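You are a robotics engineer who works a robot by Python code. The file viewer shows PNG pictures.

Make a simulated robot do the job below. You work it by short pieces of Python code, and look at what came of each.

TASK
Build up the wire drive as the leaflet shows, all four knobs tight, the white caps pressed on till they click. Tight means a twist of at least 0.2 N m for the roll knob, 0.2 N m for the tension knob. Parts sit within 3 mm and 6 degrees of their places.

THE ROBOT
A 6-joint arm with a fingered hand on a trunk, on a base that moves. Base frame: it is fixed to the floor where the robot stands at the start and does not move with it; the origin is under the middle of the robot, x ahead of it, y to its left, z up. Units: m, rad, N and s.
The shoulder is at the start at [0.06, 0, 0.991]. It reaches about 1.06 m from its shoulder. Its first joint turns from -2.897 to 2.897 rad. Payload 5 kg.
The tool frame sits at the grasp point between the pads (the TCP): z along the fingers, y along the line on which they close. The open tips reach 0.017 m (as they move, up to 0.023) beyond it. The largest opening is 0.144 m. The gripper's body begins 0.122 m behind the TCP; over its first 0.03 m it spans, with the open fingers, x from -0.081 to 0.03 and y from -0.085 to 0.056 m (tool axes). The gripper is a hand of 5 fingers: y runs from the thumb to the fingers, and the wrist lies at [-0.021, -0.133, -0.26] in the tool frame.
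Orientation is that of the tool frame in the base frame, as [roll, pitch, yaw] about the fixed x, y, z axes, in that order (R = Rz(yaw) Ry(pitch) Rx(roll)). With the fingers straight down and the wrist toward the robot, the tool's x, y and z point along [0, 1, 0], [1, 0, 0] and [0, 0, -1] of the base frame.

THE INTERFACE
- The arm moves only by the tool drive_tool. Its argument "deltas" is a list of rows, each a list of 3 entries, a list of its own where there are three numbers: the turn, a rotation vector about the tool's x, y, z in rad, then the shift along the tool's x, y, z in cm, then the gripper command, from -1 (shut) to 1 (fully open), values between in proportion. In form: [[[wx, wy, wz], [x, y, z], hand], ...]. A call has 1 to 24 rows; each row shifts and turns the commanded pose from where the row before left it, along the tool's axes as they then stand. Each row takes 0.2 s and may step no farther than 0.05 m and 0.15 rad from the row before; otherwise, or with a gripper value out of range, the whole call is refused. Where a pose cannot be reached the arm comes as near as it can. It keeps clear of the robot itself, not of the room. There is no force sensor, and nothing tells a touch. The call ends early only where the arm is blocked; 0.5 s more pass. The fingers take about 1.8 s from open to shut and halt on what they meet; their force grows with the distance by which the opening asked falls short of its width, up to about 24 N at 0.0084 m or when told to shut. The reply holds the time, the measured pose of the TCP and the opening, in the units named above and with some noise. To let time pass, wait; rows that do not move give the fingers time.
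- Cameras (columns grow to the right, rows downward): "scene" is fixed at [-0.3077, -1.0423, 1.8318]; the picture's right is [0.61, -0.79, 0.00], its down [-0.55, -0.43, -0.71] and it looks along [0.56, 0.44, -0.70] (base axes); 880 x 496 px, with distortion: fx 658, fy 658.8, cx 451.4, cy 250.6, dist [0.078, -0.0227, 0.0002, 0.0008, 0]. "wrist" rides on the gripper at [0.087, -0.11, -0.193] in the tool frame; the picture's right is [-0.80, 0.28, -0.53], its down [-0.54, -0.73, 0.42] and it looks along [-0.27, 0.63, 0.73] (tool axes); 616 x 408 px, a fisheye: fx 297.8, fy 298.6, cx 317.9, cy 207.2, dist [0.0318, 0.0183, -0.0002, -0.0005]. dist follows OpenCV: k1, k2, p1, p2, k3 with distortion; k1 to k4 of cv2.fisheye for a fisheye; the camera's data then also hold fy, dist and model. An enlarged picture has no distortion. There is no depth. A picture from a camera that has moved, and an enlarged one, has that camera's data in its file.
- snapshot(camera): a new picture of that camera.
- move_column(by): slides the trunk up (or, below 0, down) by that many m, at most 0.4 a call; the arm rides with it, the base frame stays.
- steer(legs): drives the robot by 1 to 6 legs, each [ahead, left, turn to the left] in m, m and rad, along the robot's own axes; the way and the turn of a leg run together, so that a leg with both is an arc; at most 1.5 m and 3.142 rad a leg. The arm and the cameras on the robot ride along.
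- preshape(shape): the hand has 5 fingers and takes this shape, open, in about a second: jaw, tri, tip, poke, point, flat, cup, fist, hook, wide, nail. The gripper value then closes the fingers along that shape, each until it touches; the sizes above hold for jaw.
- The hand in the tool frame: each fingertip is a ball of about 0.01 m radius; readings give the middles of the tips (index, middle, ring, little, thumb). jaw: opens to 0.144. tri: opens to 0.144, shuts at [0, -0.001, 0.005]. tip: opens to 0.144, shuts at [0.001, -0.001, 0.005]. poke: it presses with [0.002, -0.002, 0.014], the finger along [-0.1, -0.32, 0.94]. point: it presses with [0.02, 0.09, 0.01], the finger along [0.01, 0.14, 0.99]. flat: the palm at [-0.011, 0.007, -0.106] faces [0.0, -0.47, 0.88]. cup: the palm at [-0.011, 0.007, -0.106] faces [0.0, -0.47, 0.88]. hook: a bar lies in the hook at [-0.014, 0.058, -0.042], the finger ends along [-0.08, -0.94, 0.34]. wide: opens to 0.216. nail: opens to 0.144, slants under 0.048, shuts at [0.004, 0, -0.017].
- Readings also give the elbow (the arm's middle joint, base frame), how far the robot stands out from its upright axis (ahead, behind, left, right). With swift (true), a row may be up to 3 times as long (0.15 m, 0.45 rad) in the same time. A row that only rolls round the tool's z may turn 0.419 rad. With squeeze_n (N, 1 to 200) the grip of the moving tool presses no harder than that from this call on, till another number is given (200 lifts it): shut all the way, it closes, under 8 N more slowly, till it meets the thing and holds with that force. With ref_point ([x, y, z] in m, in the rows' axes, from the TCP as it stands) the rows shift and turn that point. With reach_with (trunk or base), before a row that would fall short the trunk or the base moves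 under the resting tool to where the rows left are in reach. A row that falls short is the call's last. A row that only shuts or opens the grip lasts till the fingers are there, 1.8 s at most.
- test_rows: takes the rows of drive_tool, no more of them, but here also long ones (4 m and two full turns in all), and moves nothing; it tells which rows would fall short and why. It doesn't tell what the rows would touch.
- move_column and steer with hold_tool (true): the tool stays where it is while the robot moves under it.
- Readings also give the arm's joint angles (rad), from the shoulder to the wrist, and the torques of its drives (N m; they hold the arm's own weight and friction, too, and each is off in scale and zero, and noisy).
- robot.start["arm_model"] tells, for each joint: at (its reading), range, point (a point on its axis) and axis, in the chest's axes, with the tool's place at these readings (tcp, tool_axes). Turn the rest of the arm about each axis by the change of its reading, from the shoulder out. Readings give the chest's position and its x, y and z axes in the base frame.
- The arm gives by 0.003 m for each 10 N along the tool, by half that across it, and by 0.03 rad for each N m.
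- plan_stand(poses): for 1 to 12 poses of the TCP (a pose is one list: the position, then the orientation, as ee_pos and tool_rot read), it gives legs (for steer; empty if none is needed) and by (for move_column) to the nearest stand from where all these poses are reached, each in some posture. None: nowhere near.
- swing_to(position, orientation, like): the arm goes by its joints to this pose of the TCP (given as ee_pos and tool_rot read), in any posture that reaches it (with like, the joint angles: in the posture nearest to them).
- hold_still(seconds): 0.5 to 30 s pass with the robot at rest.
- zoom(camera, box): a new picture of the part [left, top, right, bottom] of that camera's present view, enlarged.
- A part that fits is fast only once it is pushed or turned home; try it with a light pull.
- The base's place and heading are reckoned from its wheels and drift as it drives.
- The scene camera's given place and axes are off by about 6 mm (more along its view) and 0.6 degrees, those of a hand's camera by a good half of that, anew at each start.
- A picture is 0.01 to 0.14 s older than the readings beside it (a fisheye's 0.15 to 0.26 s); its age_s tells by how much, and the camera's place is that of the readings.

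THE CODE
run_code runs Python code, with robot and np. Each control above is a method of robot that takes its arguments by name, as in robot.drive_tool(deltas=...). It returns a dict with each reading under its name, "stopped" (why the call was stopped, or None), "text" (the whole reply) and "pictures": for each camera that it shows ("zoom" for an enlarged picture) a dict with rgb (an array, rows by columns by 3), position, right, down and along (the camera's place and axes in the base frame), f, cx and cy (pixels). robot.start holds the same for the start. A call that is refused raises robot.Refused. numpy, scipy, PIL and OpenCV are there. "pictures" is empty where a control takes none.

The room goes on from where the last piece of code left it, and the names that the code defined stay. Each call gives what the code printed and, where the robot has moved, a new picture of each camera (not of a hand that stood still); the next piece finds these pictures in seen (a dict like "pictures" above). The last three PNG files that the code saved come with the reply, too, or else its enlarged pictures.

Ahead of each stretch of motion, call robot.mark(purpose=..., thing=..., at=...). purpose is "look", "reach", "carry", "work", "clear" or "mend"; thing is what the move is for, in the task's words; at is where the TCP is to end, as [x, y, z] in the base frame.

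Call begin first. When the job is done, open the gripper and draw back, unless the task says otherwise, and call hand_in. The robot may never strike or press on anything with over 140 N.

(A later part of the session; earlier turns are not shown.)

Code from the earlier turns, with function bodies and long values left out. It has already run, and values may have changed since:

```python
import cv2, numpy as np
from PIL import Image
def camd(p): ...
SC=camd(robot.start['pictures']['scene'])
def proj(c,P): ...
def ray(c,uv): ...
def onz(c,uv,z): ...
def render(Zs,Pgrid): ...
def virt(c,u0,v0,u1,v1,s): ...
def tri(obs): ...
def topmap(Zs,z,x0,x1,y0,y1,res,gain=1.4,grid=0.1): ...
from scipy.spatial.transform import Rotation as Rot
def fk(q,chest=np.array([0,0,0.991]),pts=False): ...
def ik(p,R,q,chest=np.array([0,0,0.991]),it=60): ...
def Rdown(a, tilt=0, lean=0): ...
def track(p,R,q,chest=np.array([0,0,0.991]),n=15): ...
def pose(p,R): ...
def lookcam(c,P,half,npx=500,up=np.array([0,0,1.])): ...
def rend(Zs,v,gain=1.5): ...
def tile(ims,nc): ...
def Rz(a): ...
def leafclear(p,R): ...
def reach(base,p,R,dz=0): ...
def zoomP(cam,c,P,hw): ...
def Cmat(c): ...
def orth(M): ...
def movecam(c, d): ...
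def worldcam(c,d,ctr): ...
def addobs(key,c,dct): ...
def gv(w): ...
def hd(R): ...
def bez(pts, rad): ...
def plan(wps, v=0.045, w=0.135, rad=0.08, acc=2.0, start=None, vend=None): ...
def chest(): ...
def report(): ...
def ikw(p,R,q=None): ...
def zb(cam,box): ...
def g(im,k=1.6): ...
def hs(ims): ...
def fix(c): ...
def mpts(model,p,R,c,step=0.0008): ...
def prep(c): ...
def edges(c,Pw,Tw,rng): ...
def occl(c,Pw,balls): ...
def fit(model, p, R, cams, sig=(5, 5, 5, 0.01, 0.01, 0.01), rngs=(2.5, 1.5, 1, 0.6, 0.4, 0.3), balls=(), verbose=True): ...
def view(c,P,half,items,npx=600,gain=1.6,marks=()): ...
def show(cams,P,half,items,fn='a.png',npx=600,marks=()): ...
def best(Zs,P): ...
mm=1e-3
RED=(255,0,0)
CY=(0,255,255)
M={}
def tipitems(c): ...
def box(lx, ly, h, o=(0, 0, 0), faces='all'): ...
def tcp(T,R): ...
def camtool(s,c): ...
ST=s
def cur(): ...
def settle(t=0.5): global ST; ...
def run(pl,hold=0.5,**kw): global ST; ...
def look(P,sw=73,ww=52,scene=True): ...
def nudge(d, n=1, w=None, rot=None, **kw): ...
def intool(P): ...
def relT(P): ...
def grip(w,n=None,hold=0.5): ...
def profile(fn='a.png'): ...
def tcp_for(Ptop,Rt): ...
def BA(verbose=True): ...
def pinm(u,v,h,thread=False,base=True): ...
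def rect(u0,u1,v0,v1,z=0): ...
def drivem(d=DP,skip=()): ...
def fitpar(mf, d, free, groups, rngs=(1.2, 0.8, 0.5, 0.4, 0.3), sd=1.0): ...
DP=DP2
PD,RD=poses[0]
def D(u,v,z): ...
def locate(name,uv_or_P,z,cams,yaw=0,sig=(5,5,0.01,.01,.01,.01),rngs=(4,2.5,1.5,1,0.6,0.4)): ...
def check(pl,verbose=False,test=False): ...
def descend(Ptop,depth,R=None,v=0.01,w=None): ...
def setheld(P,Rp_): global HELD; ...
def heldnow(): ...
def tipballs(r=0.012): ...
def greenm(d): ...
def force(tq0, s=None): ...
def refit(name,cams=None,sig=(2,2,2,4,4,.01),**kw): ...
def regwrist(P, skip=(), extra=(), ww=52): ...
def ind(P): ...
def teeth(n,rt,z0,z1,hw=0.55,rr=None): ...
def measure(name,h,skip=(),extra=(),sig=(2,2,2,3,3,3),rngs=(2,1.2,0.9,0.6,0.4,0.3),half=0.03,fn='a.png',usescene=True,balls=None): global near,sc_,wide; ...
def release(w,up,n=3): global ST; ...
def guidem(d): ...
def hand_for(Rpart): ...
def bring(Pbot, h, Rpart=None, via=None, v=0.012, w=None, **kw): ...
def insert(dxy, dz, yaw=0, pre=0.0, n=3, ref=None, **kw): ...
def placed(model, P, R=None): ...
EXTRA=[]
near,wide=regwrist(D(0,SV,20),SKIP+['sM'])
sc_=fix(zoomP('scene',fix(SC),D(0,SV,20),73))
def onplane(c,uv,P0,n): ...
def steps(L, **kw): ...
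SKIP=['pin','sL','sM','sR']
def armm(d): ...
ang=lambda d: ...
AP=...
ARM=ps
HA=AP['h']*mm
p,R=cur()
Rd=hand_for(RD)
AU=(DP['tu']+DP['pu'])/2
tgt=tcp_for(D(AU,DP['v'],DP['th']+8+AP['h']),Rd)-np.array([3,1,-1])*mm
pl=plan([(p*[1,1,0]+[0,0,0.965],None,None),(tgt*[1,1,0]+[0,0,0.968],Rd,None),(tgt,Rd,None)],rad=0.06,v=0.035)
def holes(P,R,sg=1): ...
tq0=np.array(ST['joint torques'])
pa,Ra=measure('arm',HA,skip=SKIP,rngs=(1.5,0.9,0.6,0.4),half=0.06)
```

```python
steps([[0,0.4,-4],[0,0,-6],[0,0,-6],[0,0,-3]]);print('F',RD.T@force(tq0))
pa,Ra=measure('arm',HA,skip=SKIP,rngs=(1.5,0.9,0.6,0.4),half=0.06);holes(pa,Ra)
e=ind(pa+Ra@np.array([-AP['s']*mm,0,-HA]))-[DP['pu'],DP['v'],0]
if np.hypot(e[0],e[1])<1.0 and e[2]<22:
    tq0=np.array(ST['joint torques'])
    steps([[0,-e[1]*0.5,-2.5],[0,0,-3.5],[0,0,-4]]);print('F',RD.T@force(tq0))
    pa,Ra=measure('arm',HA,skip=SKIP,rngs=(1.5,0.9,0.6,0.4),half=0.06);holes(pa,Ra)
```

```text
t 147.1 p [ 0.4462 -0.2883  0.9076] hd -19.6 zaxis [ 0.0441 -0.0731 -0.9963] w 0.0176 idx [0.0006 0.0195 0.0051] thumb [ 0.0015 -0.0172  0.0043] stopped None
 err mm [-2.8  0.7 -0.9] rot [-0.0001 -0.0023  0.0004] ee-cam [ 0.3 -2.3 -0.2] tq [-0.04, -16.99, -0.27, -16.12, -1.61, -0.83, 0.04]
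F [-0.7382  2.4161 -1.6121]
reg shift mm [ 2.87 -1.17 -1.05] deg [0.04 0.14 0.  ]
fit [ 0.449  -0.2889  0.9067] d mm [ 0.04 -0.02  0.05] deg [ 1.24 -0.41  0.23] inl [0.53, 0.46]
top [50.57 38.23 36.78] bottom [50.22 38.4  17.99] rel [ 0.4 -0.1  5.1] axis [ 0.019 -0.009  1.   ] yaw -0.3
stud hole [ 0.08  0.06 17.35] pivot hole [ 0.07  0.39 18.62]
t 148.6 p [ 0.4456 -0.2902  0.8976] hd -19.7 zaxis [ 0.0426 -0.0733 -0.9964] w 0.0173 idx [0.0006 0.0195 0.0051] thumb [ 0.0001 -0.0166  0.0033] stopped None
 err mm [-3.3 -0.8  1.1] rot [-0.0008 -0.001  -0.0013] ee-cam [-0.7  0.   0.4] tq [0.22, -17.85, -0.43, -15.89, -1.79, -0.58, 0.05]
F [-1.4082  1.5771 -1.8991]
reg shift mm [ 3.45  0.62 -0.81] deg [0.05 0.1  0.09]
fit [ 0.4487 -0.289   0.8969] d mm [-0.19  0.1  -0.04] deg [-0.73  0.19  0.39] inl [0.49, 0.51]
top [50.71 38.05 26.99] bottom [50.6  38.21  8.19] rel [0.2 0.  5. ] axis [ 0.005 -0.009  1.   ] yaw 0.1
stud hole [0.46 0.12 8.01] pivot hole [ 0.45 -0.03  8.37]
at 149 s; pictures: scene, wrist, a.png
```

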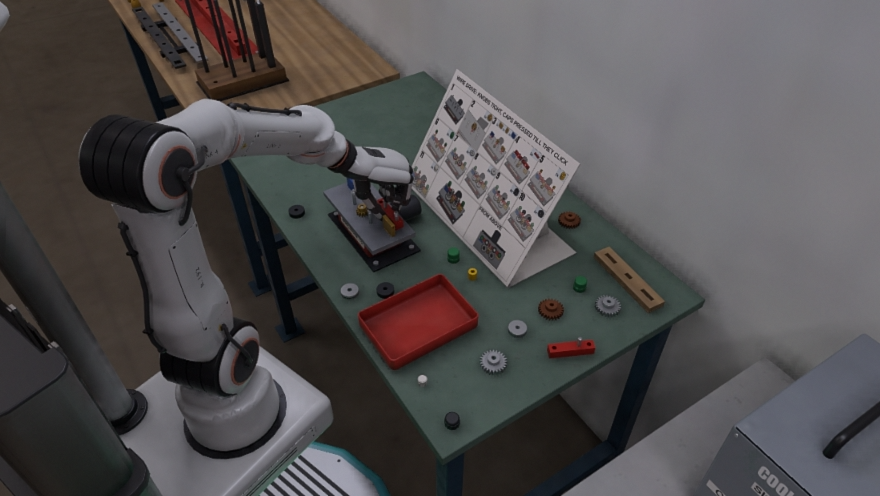

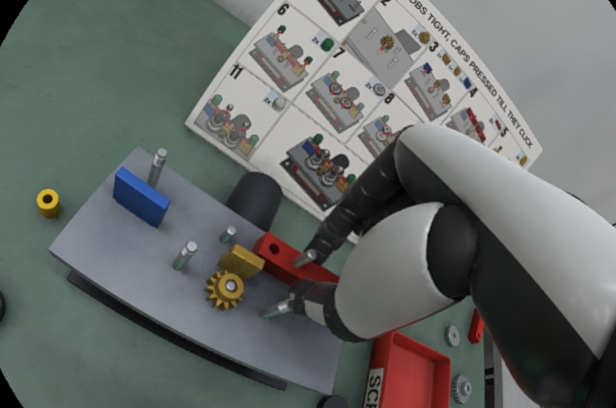

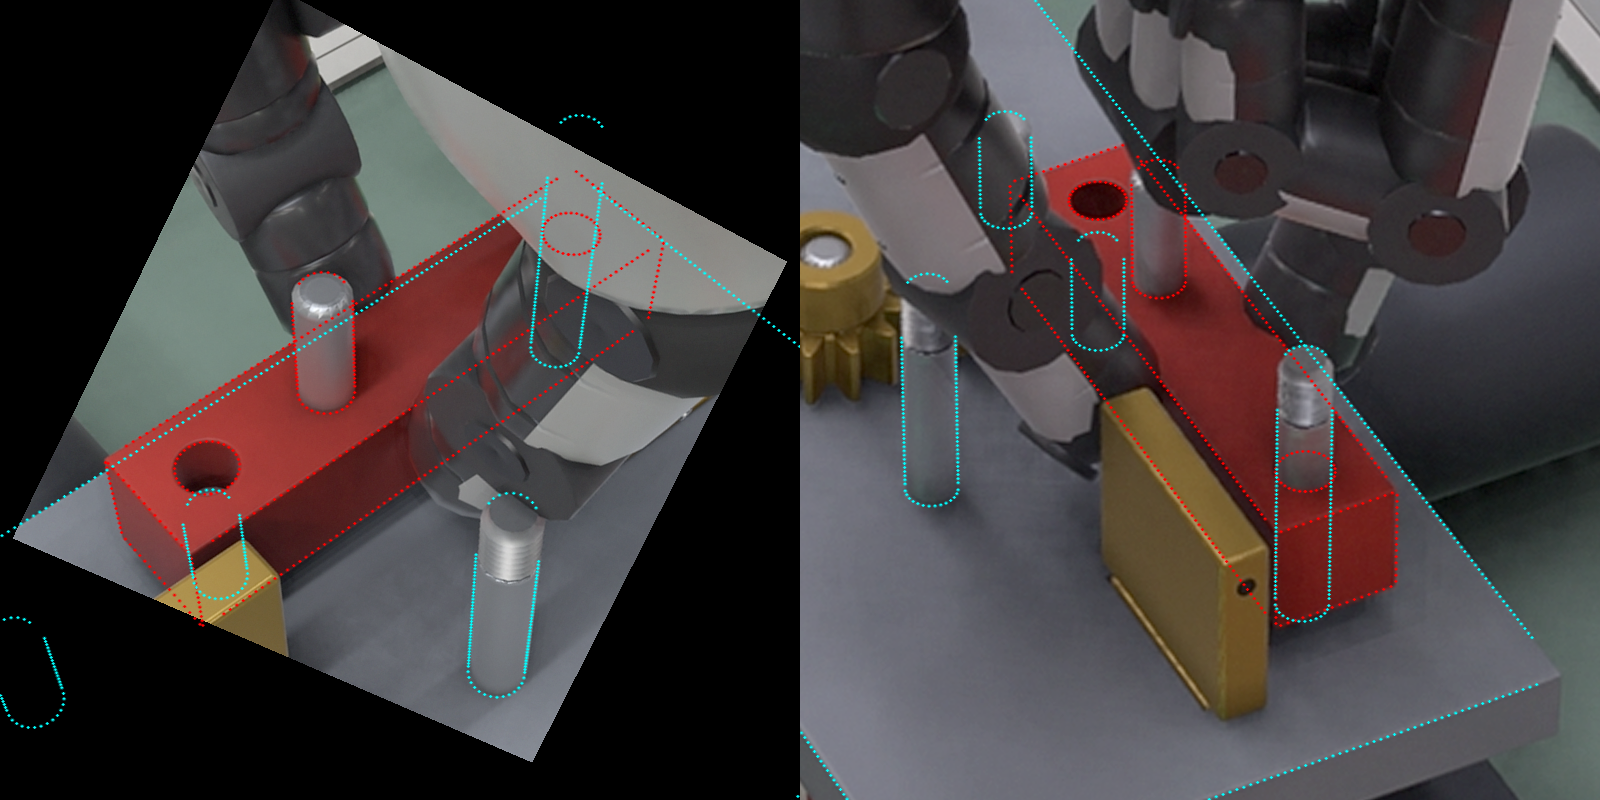

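```python
tq0=np.array(ST['joint torques'])
steps([[0,0,-3],[0,0,-2.5]]);print('F',RD.T@force(tq0))
robot.mark(purpose='clear',thing='right red arm',at=(cur()[0]+[0,0,0.06]).tolist())
grip(0.0255)
def seated(name,P,R=None,skip=None,half=0.05,sig=(1.5,1.5,3,1,1,1),rngs=(2.5,1.5,0.9,0.6,0.4),fn='a.png'):
    global near,sc_,wide
    R=RD if R is None else R
    near,wide=regwrist(P,SKIP if skip is None else skip,EXTRA);sc_=fix(zoomP('scene',fix(SC),P,73))
    P_,R_=fit(M[name],P,R,[near,sc_],sig=sig,rngs=rngs,balls=tipballs(0.0105),verbose=True)
    print('top at',ind(P_).round(2),'axis',(RD.T@R_[:,2]).round(3))
    show([near,sc_],P_-[0,0,0.008],half,[(M[name],P_,R_,CY)],npx=800,fn=fn);return P_,R_
pa,Ra=seated('arm',D(AU,DP['v'],AP['h']),half=0.06)
```

```text
t 149.8 p [ 0.4459 -0.2899  0.895 ] hd -19.6 zaxis [ 0.0406 -0.0704 -0.9967] w 0.0172 idx [0.0006 0.0195 0.0051] thumb [ 0.0001 -0.0166  0.0033] stopped None
 err mm [-3.2 -0.3  3.8] rot [ 0.002   0.0003 -0.    ] ee-cam [-1.  -0.1  0.1] tq [-0.78, -15.6, -0.62, -14.52, -1.28, -1.1, 0.08]
F [ 2.9786 -1.1251  5.2479]
t 151.7 p [ 0.4453 -0.2889  0.8937] hd -19.6 zaxis [ 0.0394 -0.0698 -0.9968] w 0.0229 idx [0.001  0.0211 0.0066] thumb [-0.0017 -0.0223  0.0034] stopped None
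 err mm [-0.6  1.  -1.4] rot [ 0.0006  0.0011 -0.0002] ee-cam [-1.2 -1.2  0.1] tq [-1.41, -15.97, -0.37, -13.7, -0.87, -1.04, 0.04]
reg shift mm [ 4.18 -0.14 -1.32] deg [0.05 0.13 0.14]
fit [ 0.4493 -0.2889  0.8896] d mm [ 0.23 -0.44  0.92] deg [0.4  0.54 0.16] inl [0.54, 0.47]
top at [50.49 38.52 19.72] axis [0.004 0.011 1.   ]
at 152 s; pictures: scene, wrist, a.png
```

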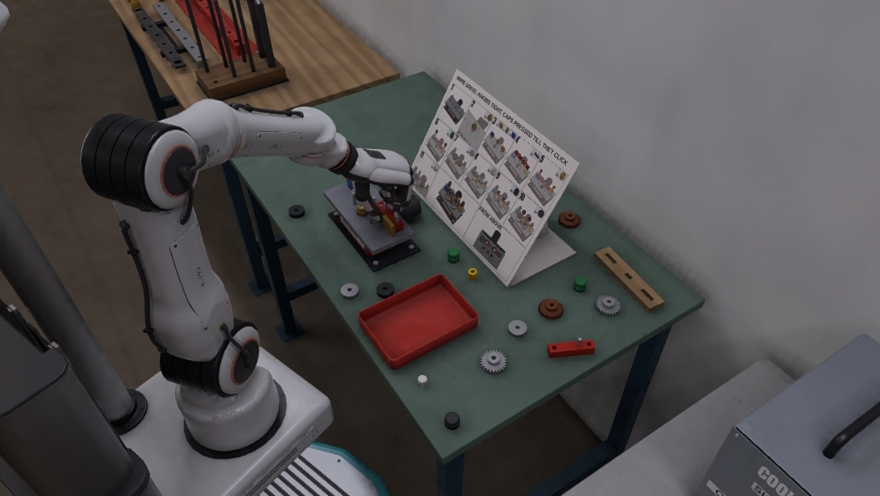

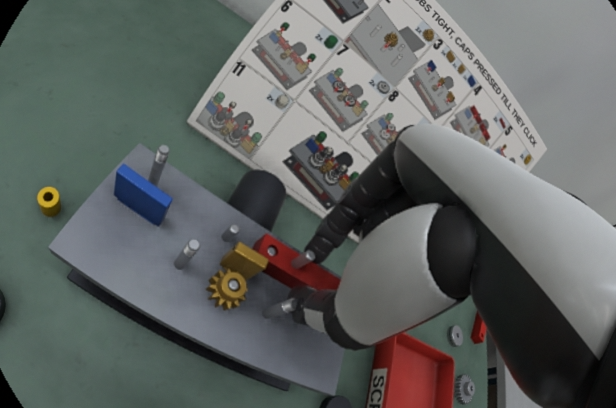

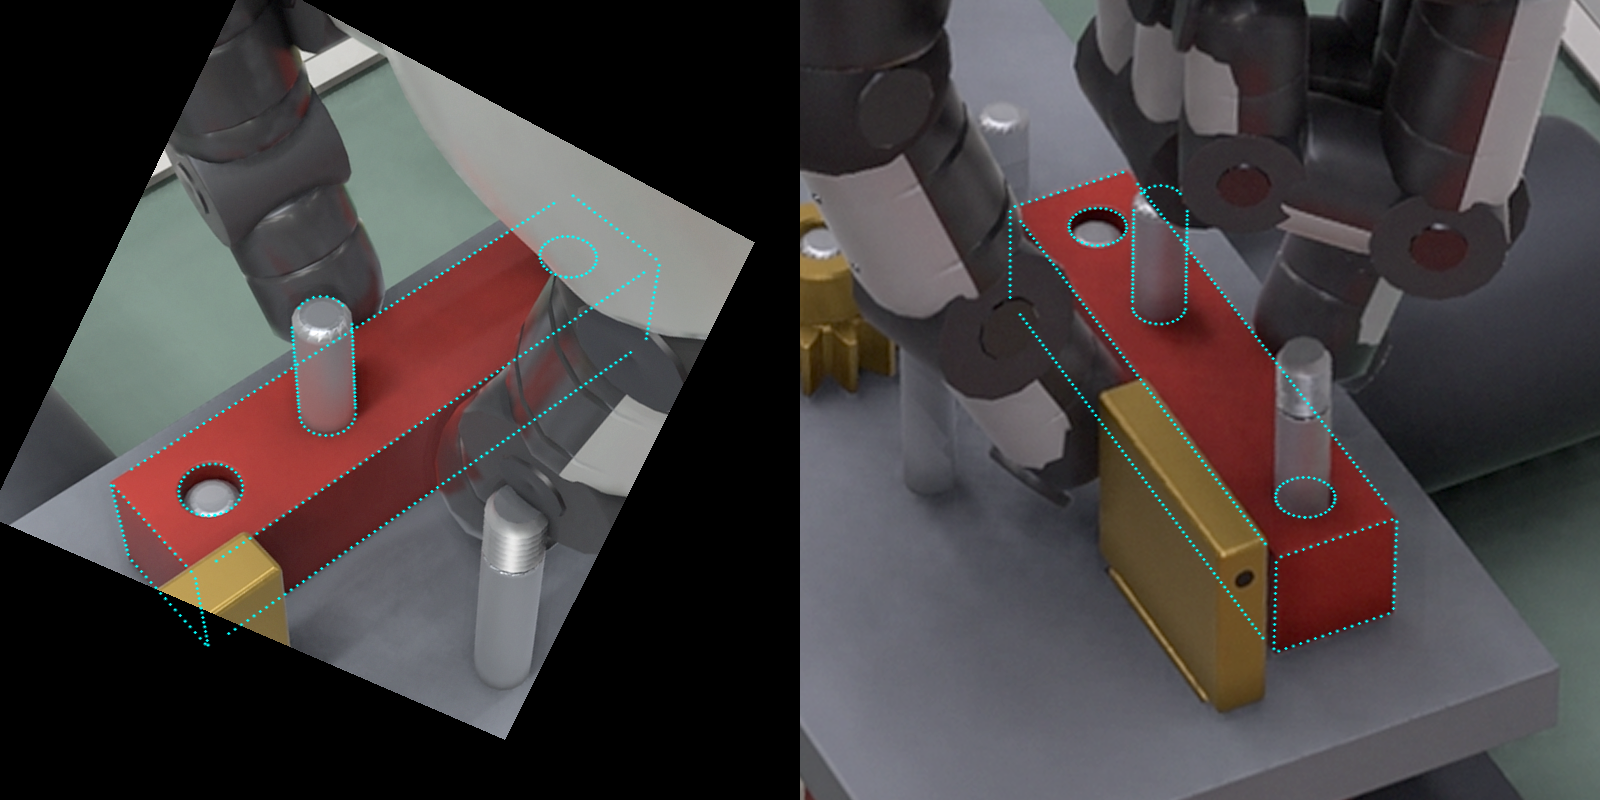

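```python
SKIP=['pin','sL','sM','sR','pR']
Pg,Rg_=ARM[1];Rg=Rdown(44.4,-4,-4)
p,R=cur();tg=tcp(Pg+[0,0,0.036],Rg)
pl=plan([(p+[0,0,0.008],None,None),(p+[0,0,0.062],None,None),([0.42,-0.50,0.965],Rdown(0,-4,-4),0.034),(tg+[0,0.01,0.07],Rg,None),(tg,Rg,None)],rad=0.07,v=0.042)
if check(pl):
    robot.mark(purpose='reach',thing='left red arm',at=tcp(Pg-[0,0,0.006],Rg).tolist());run(pl)
    cs_=look(Pg,ww=75)
    pa,Ra=fit(M['arm'],Pg,Rg_,cs_[:1],sig=(5,5,2,.01,.01,1),rngs=(5,3,1.5,1,.6,.4),balls=tipballs());print(relT(pa),hd(Ra))
    sD=fix(zoomP('scene',fix(SC),D(20,20,20),73))
    d,ps=fitpar(armm,AP,['h'],[[[sD],D(AU,DP['v'],19.5),RD,(.4,.4,2,.01,.01,.5)]]);print(d['h'],ind(ps[0][0]))
    Image.fromarray(np.hstack([view(cs_[0],pa,0.06,tipitems(cs_[0])+[(M['arm'],pa,Ra,CY)],800),view(sD,D(30,20,20),0.08,[],800)])).save('a.png')
```

```text
rows 17 ikerr 0.0000 maxdq 0.43 sv 0.049 q4 1.37..2.27 q [ 0.92  0.63  0.    1.39  0.33  1.5  -2.45] leaf ('tip', np.float64(0.105))
t 156.9 p [ 0.4339 -0.7624  0.8636] hd 44.7 zaxis [ 0.1032 -0.0095 -0.9946] w 0.0347 idx [0.     0.0272 0.0062] thumb [-0.0002 -0.0286  0.004 ] stopped None
 err mm [-5.3 -1.3  3.9] rot [-0.0087 -0.0047 -0.0001] ee-cam [1.8 0.  0. ] tq [0.29, -32.33, -0.78, -14.35, 2.0, 1.68, 0.01]
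fit [ 0.4353 -0.7629  0.822 ] d mm [-3.28 -1.58  3.21] deg [-0.    0.   -0.11] inl [0.56]
[  2.043   -0.2348 -36.6671] -134.33943676624693
inl [0.47]
18.86 [50.1847 38.2478 19.6515]
at 157 s; pictures: scene, wrist, a.png
```

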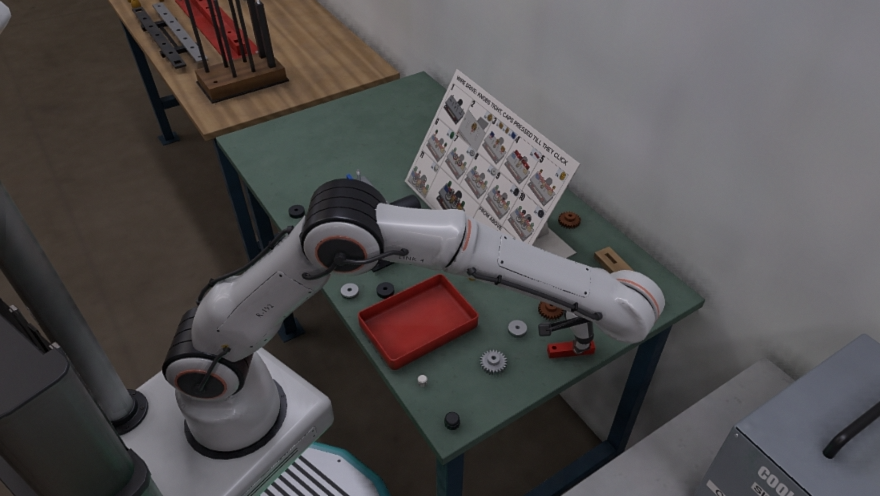

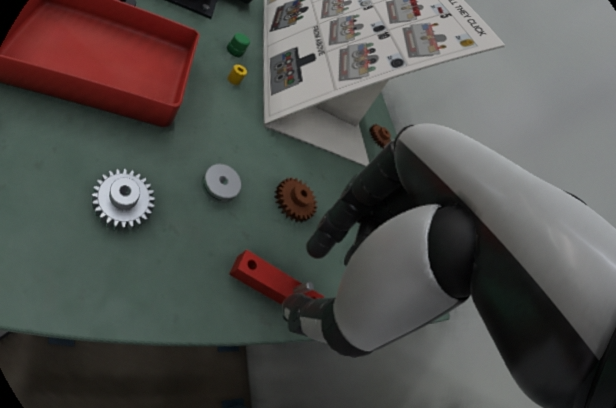

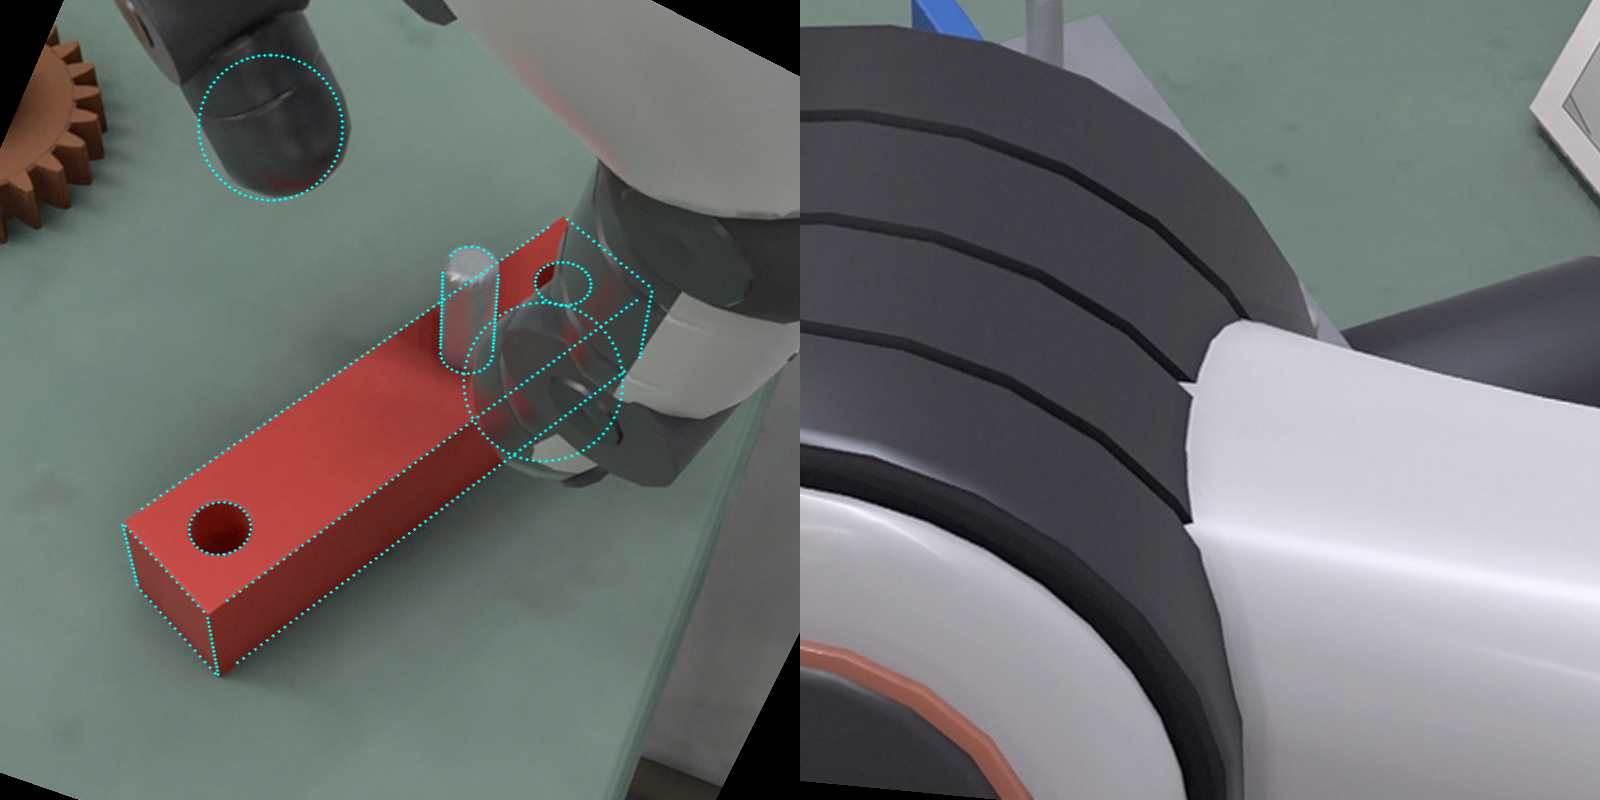

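View /workdir/runs/start0/leaf.png

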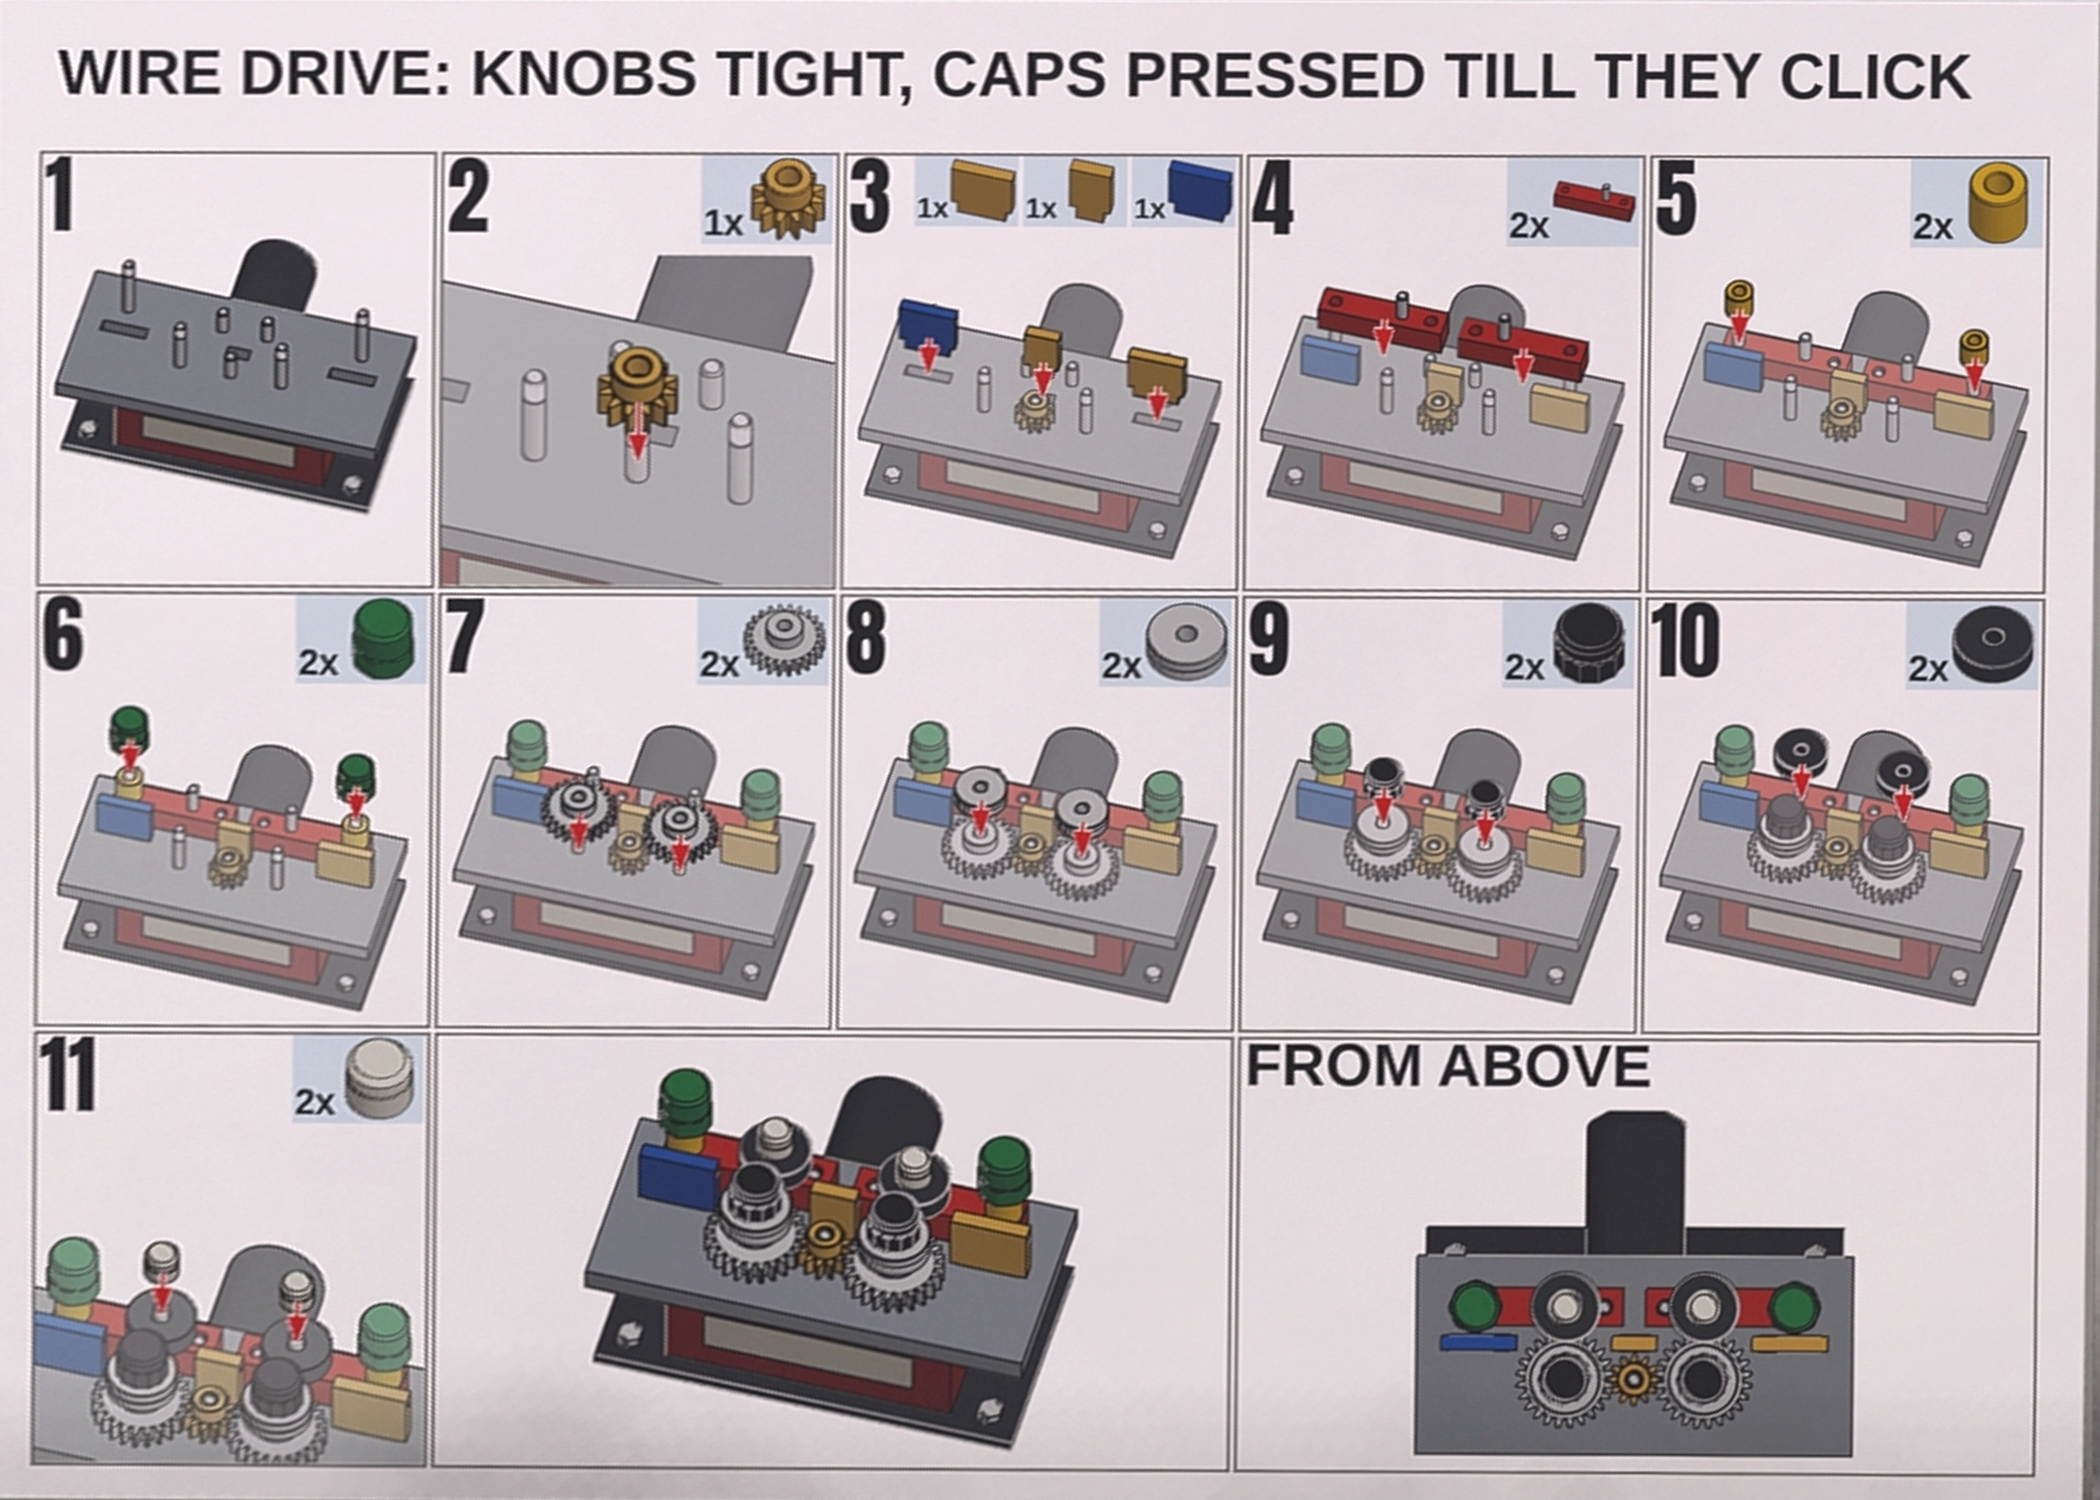

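```python
import inspect
print(cur(), hd(cur()[1])); print(pa,hd(Ra),Ra); print(AP,HA,DP)
cams=look(pa)
show(cams,pa-[0,0,0.008],0.06,[(M['arm'],pa,Ra,RED)],npx=800)
print(relT(pa))
```

```text
(array([ 0.4339, -0.7624,  0.8636]), array([[-0.6975,  0.7091,  0.1032],
       [ 0.7122,  0.702 , -0.0095],
       [-0.0792,  0.0668, -0.9946]])) 44.710556415271625
[ 0.4353 -0.7629  0.822 ] -134.33943676624693 [[-0.7152 -0.6989  0.    ]
 [ 0.6989 -0.7152 -0.    ]
 [ 0.      0.      1.    ]]
{'L': np.float64(87.99), 'w': np.float64(19.93), 'h': 18.8, 'c': np.float64(0.06), 'r': np.float64(4.38), 's': 34.1, 'p': np.float64(-13.53), 'ph': np.float64(21.44)} 0.0188 {'tu': np.float64(84.24), 'v': np.float64(38.17), 'ru': np.float64(36.58), 'pu': np.float64(16.06), 'th': np.float64(48.32), 'rh': np.float64(40.21), 'ph': np.float64(17.96), 'sh': np.float64(18.68), 'pw': np.float64(115.47), 'pf': np.float64(-40.17), 'pb': np.float64(65.12), 's0': np.float64(66.02), 's1': np.float64(98.66), 'sv0': np.float64(14.62), 'sv1': np.float64(23.34), 'sm': np.float64(8.4), 'pin0': 0.0}
[  2.043   -0.2348 -36.6671]
at 157 s; pictures: a.png
```

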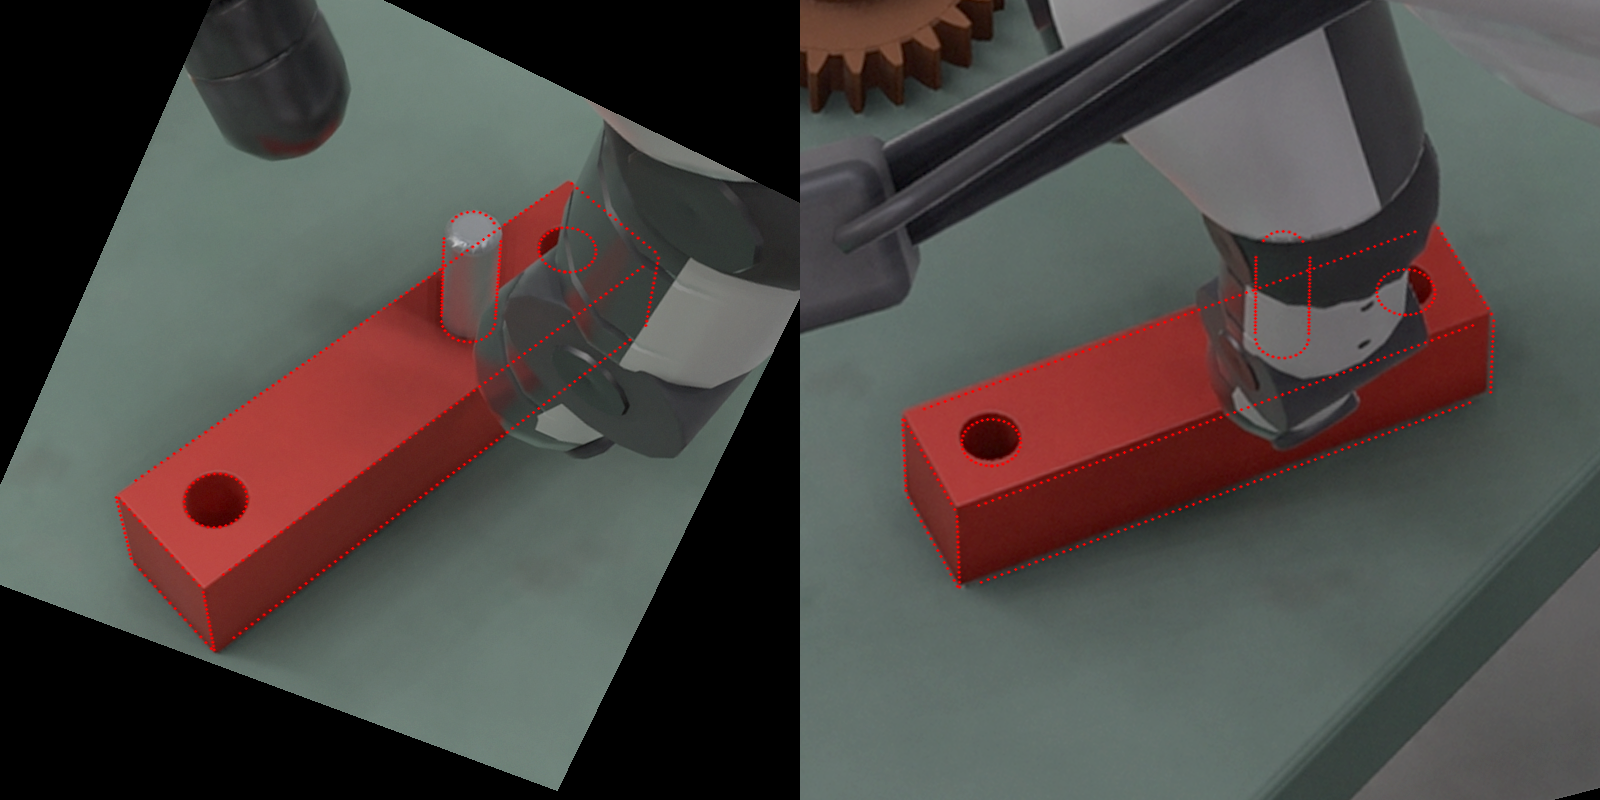

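```python
descend(pa+Ra[:,0]*0.0013,0.006,Rg)
cams=look(pa,scene=False)
pa,Ra=fit(M['arm'],pa,Ra,cams,sig=(3,3,1.5,.01,.01,2),balls=tipballs());print(relT(pa),hd(Ra))
cams=cams+[fix(zoomP('scene',fix(SC),pa,73))]
show(cams,pa-[0,0,0.008],0.05,[(M['arm'],pa,Ra,RED)],npx=800)
```

```text
t 158.8 p [ 0.4373 -0.7613  0.8204] hd 44.7 zaxis [ 0.1011  0.0045 -0.9949] w 0.0348 idx [0.     0.0272 0.0062] thumb [-0.0002 -0.0286  0.004 ] stopped None
 err mm [ 2.2  0.5 -0.6] rot [ 0.0054 -0.0026  0.0005] ee-cam [-1.   0.2  0.4] tq [-0.02, -33.41, -0.52, -13.38, 1.95, 1.67, -0.02]
fit [ 0.4374 -0.7625  0.822 ] d mm [ 2.16  0.39 -0.  ] deg [-0.    0.    0.27] inl [0.51]
[ 0.8886 -0.9992  6.5566] -134.06511963042536
at 159 s; pictures: scene, wrist, a.png
```

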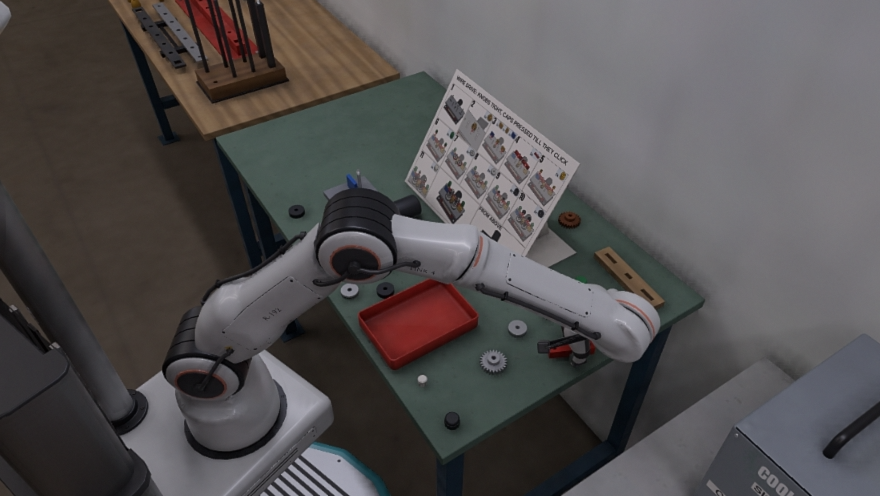

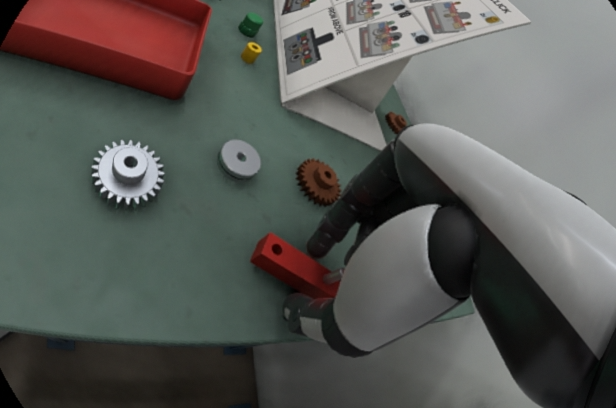

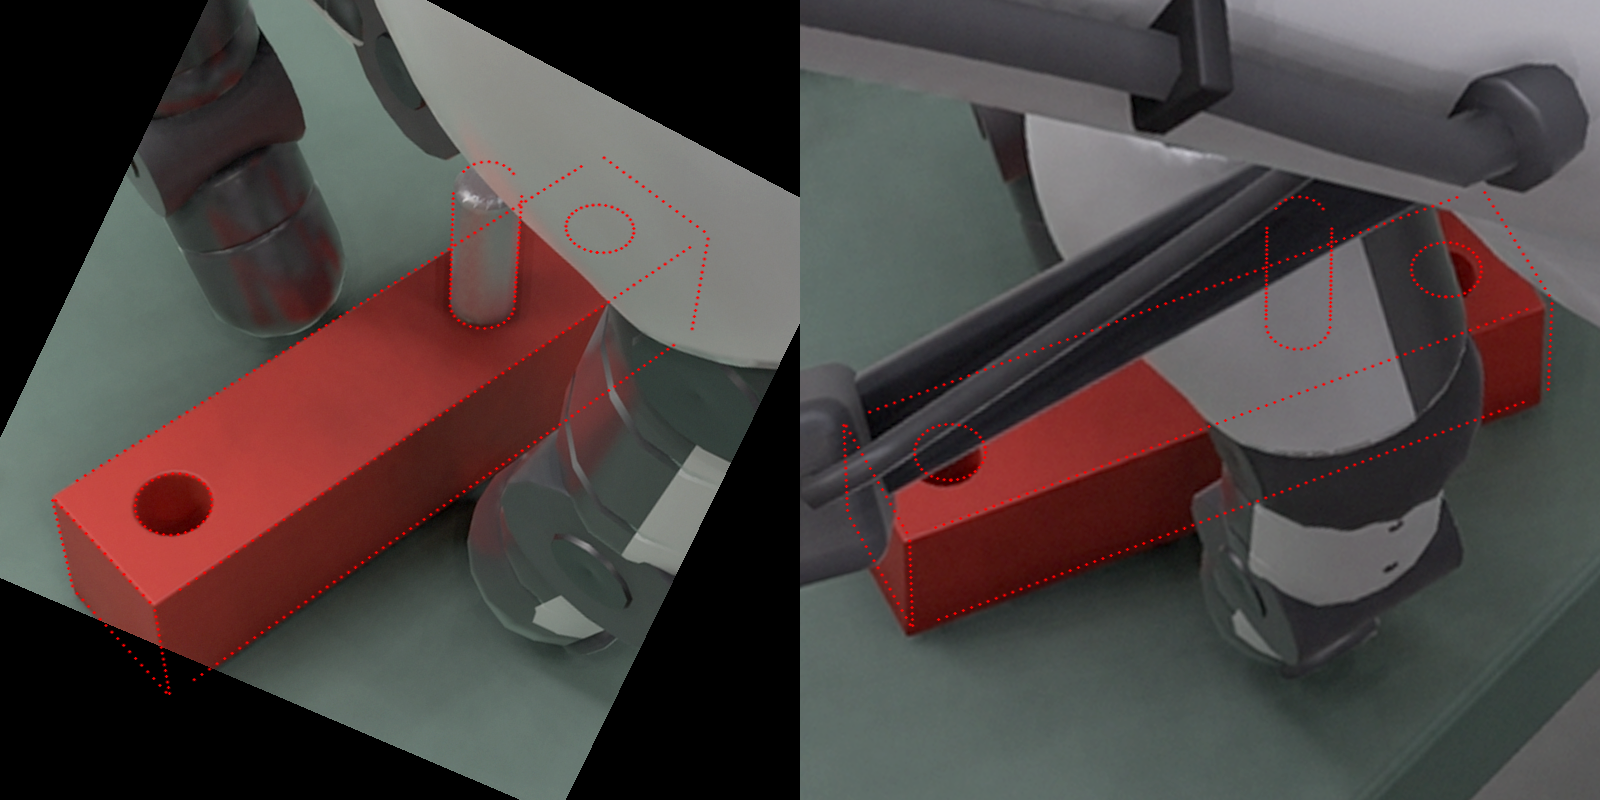

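```python
setheld(pa,Ra)
grip(0,14,hold=0)
robot.mark(purpose='carry',thing='left red arm',at=list(D(-AU,DP['v'],20)))
nudge([0,0,0.02],3)
pa,Ra,cams=refit('arm',sig=(2,2,2,4,4,3));setheld(pa,Ra);print(hd(Ra))
cams=cams+[fix(zoomP('scene',fix(SC),pa,73))]
show(cams,pa-[0,0,0.008],0.05,[(M['arm'],pa,Ra,RED)],npx=800)
```

```text
t 160.5 p [ 0.4373 -0.7614  0.8202] hd 44.7 zaxis [ 0.1015  0.0047 -0.9948] w 0.0143 idx [0.0029 0.0162 0.0056] thumb [-0.0006 -0.0206  0.0042] stopped None
 err mm [ 0.1 -0.1 -0.1] rot [ 0.0002 -0.0004 -0.0003] ee-cam [-1.   0.2  0.5] tq [-0.19, -34.4, -0.61, -13.83, 1.98, 1.7, 0.05]
t 162.0 p [ 0.4369 -0.7593  0.8408] hd 44.6 zaxis [ 0.1009  0.0066 -0.9949] w 0.0142 idx [0.0029 0.0162 0.0056] thumb [-0.0006 -0.0206  0.0042] stopped None
 err mm [-0.4  2.2  0.6] rot [ 0.002   0.0006 -0.0006] ee-cam [-1.1 -0.9 -1.3] tq [-0.27, -33.53, -0.53, -14.03, 2.07, 1.8, 0.01]
fit [ 0.4345 -0.7622  0.8426] d mm [-2.58 -1.71  0.07] deg [-0.2   0.17  1.65] inl [0.46]
rel [-1.6871 -2.7246  6.6238] axis [0.0033 0.0013 1.    ]
-132.46999602573672
at 162 s; pictures: scene, wrist, a.png
```

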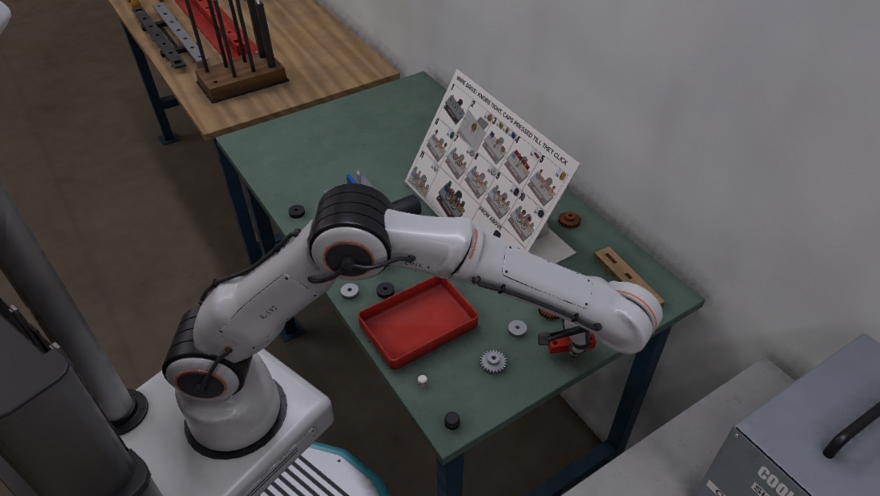

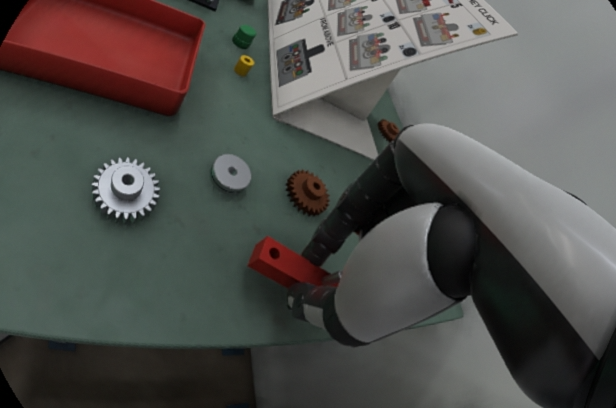

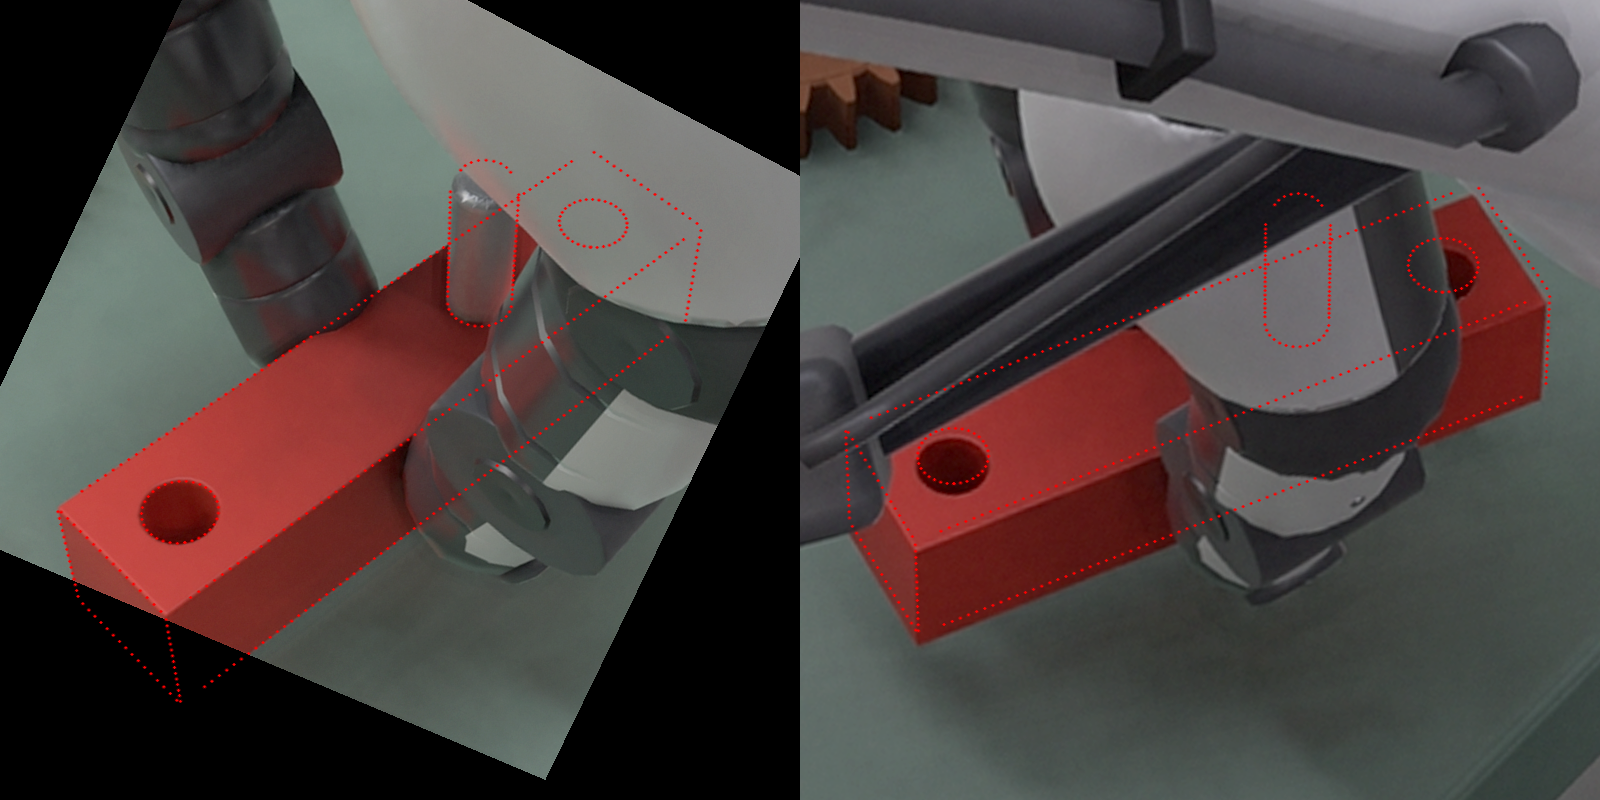

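```python
Rp=RD@Rz(180);Rt=hand_for(Rp);print(hd(Rt),Rt[:,2])
tg=tcp_for(D(-AU,DP['v'],DP['th']+9+AP['h'])-np.array([3,1,-1])*mm,Rt);print(tg)
p,R=cur()
Rm=Rot.from_matrix(R)*Rot.from_rotvec(Rot.from_matrix(R.T@Rt).as_rotvec()*0.25);Rm=Rm.as_matrix()
pl=plan([(np.array([0.41,-0.66,0.95]),Rm,None),(tg+[-0.008,-0.02,0.04],Rt,None),(tg,Rt,None)],rad=0.07)
check(pl,True)
```

```text
-21.14972658001154 [ 0.0485 -0.0889 -0.9949]
[ 0.4812 -0.1954  0.9455]
[ 0.435  -0.7522  0.8486] 43 [ 0.92  0.6   0.    1.46  0.37  1.45 -2.45] 0.0 ('idx', np.float64(0.139))
[ 0.4293 -0.7311  0.8718] 40 [ 0.91  0.5   0.    1.57  0.41  1.39 -2.38] 0.0 ('idx', np.float64(0.131))
[ 0.4217 -0.7029  0.9027] 35 [ 0.88  0.36  0.    1.69  0.45  1.32 -2.27] 0.0 ('idx', np.float64(0.126))
[ 0.4165 -0.6705  0.9295] 31 [ 0.85  0.23  0.    1.8   0.48  1.25 -2.16] 0.0 ('idx', np.float64(0.126))
[ 0.4159 -0.6328  0.9473] 27 [ 0.79  0.11  0.    1.9   0.51  1.16 -2.02] 0.0 ('tip', np.float64(0.12))
[ 0.4197 -0.5921  0.9554] 21 [ 0.71 -0.01  0.    2.01  0.55  1.01 -1.82] 0.0 ('tip', np.float64(0.113))
[ 0.4256 -0.5501  0.9588] 16 [ 0.6  -0.09  0.    2.1   0.55  0.87 -1.61] 0.0 ('tip', np.float64(0.116))
[ 0.4316 -0.5082  0.9621] 11 [ 0.47 -0.17  0.    2.16  0.5   0.73 -1.33] 0.0 ('tip', np.float64(0.123))
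[ 0.4375 -0.4662  0.9655] 7 [ 0.33 -0.22  0.    2.21  0.34  0.6  -0.97] 0.0 ('tip', np.float64(0.131))
[ 0.4435 -0.4242  0.9688] 2 [ 0.18 -0.25  0.    2.22  0.06  0.53 -0.51] 0.0 ('tip', np.float64(0.139))
[ 0.4494 -0.3822  0.9722] -3 [ 0.02 -0.25  0.    2.22 -0.3   0.53 -0.  ] 0.0 ('tip', np.float64(0.147))
[ 0.4554 -0.3403  0.9756] -7 [-0.14 -0.23  0.    2.18 -0.62  0.62  0.41] 0.0 ('tip', np.float64(0.155))
[ 0.4614 -0.2983  0.9789] -12 [-0.28 -0.18  0.    2.13 -0.83  0.75  0.69] 0.0 ('tip', np.float64(0.163))
[ 0.4674 -0.2569  0.9812] -18 [-0.41 -0.1   0.    2.05 -0.98  0.92  0.89] 0.0 ('tip', np.float64(0.171))
[ 0.4734 -0.2207  0.9768] -21 [-0.5  -0.02  0.    1.97 -1.05  1.02  1.  ] 0.0 ('tip', np.float64(0.173))
[ 0.4793 -0.2     0.9549] -21 [-0.53  0.04  0.    1.96 -1.08  1.01  1.08] 0.0 ('tip', np.float64(0.163))
[ 0.4812 -0.1954  0.9455] -21 [-0.54  0.06  0.    1.96 -1.09  1.    1.11] 0.0 ('tip', np.float64(0.158))
rows 17 ikerr 0.0000 maxdq 0.50 sv 0.052 q4 1.46..2.22 q [-0.54  0.06  0.    1.96 -1.09  1.    1.11] leaf ('tip', np.float64(0.113))
at 162 s; pictures: none, as the robot has not moved
```

```python
run(pl)
pa,Ra=measure('arm',HA,skip=SKIP,half=0.06,rngs=(3,2,1.2,0.9,0.6,0.4,0.3));holes(pa,Ra,-1)
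```

```text
t 167.2 p [ 0.4822 -0.1988  0.9436] hd -20.9 zaxis [ 0.0437 -0.0886 -0.9951] w 0.0149 idx [0.0029 0.0162 0.0056] thumb [ 0.0006 -0.0191  0.0045] stopped None
 err mm [ 1.  -3.5 -2. ] rot [0.0001 0.0052 0.004 ] ee-cam [-2.7  0.6 -0.4] tq [-0.29, -22.02, -0.49, -16.03, -2.18, -0.81, 0.07]
reg shift mm [ 2.87  1.17 -1.6 ] deg [0.04 0.08 0.14]
fit [ 0.4819 -0.1966  0.943 ] d mm [ 0.49  0.05 -0.7 ] deg [ 0.77 -0.15 -1.55] inl [0.5, 0.61]
top [-47.5   40.53  72.87] bottom [-47.74  40.38  54.07] rel [-2.7  0.4  5.9] axis [0.012 0.008 1.   ] yaw 178.8
stud hole [ 2.41  2.91 54.49] pivot hole [ 2.41  1.5  53.65]
at 167 s; pictures: scene, wrist, a.png
```

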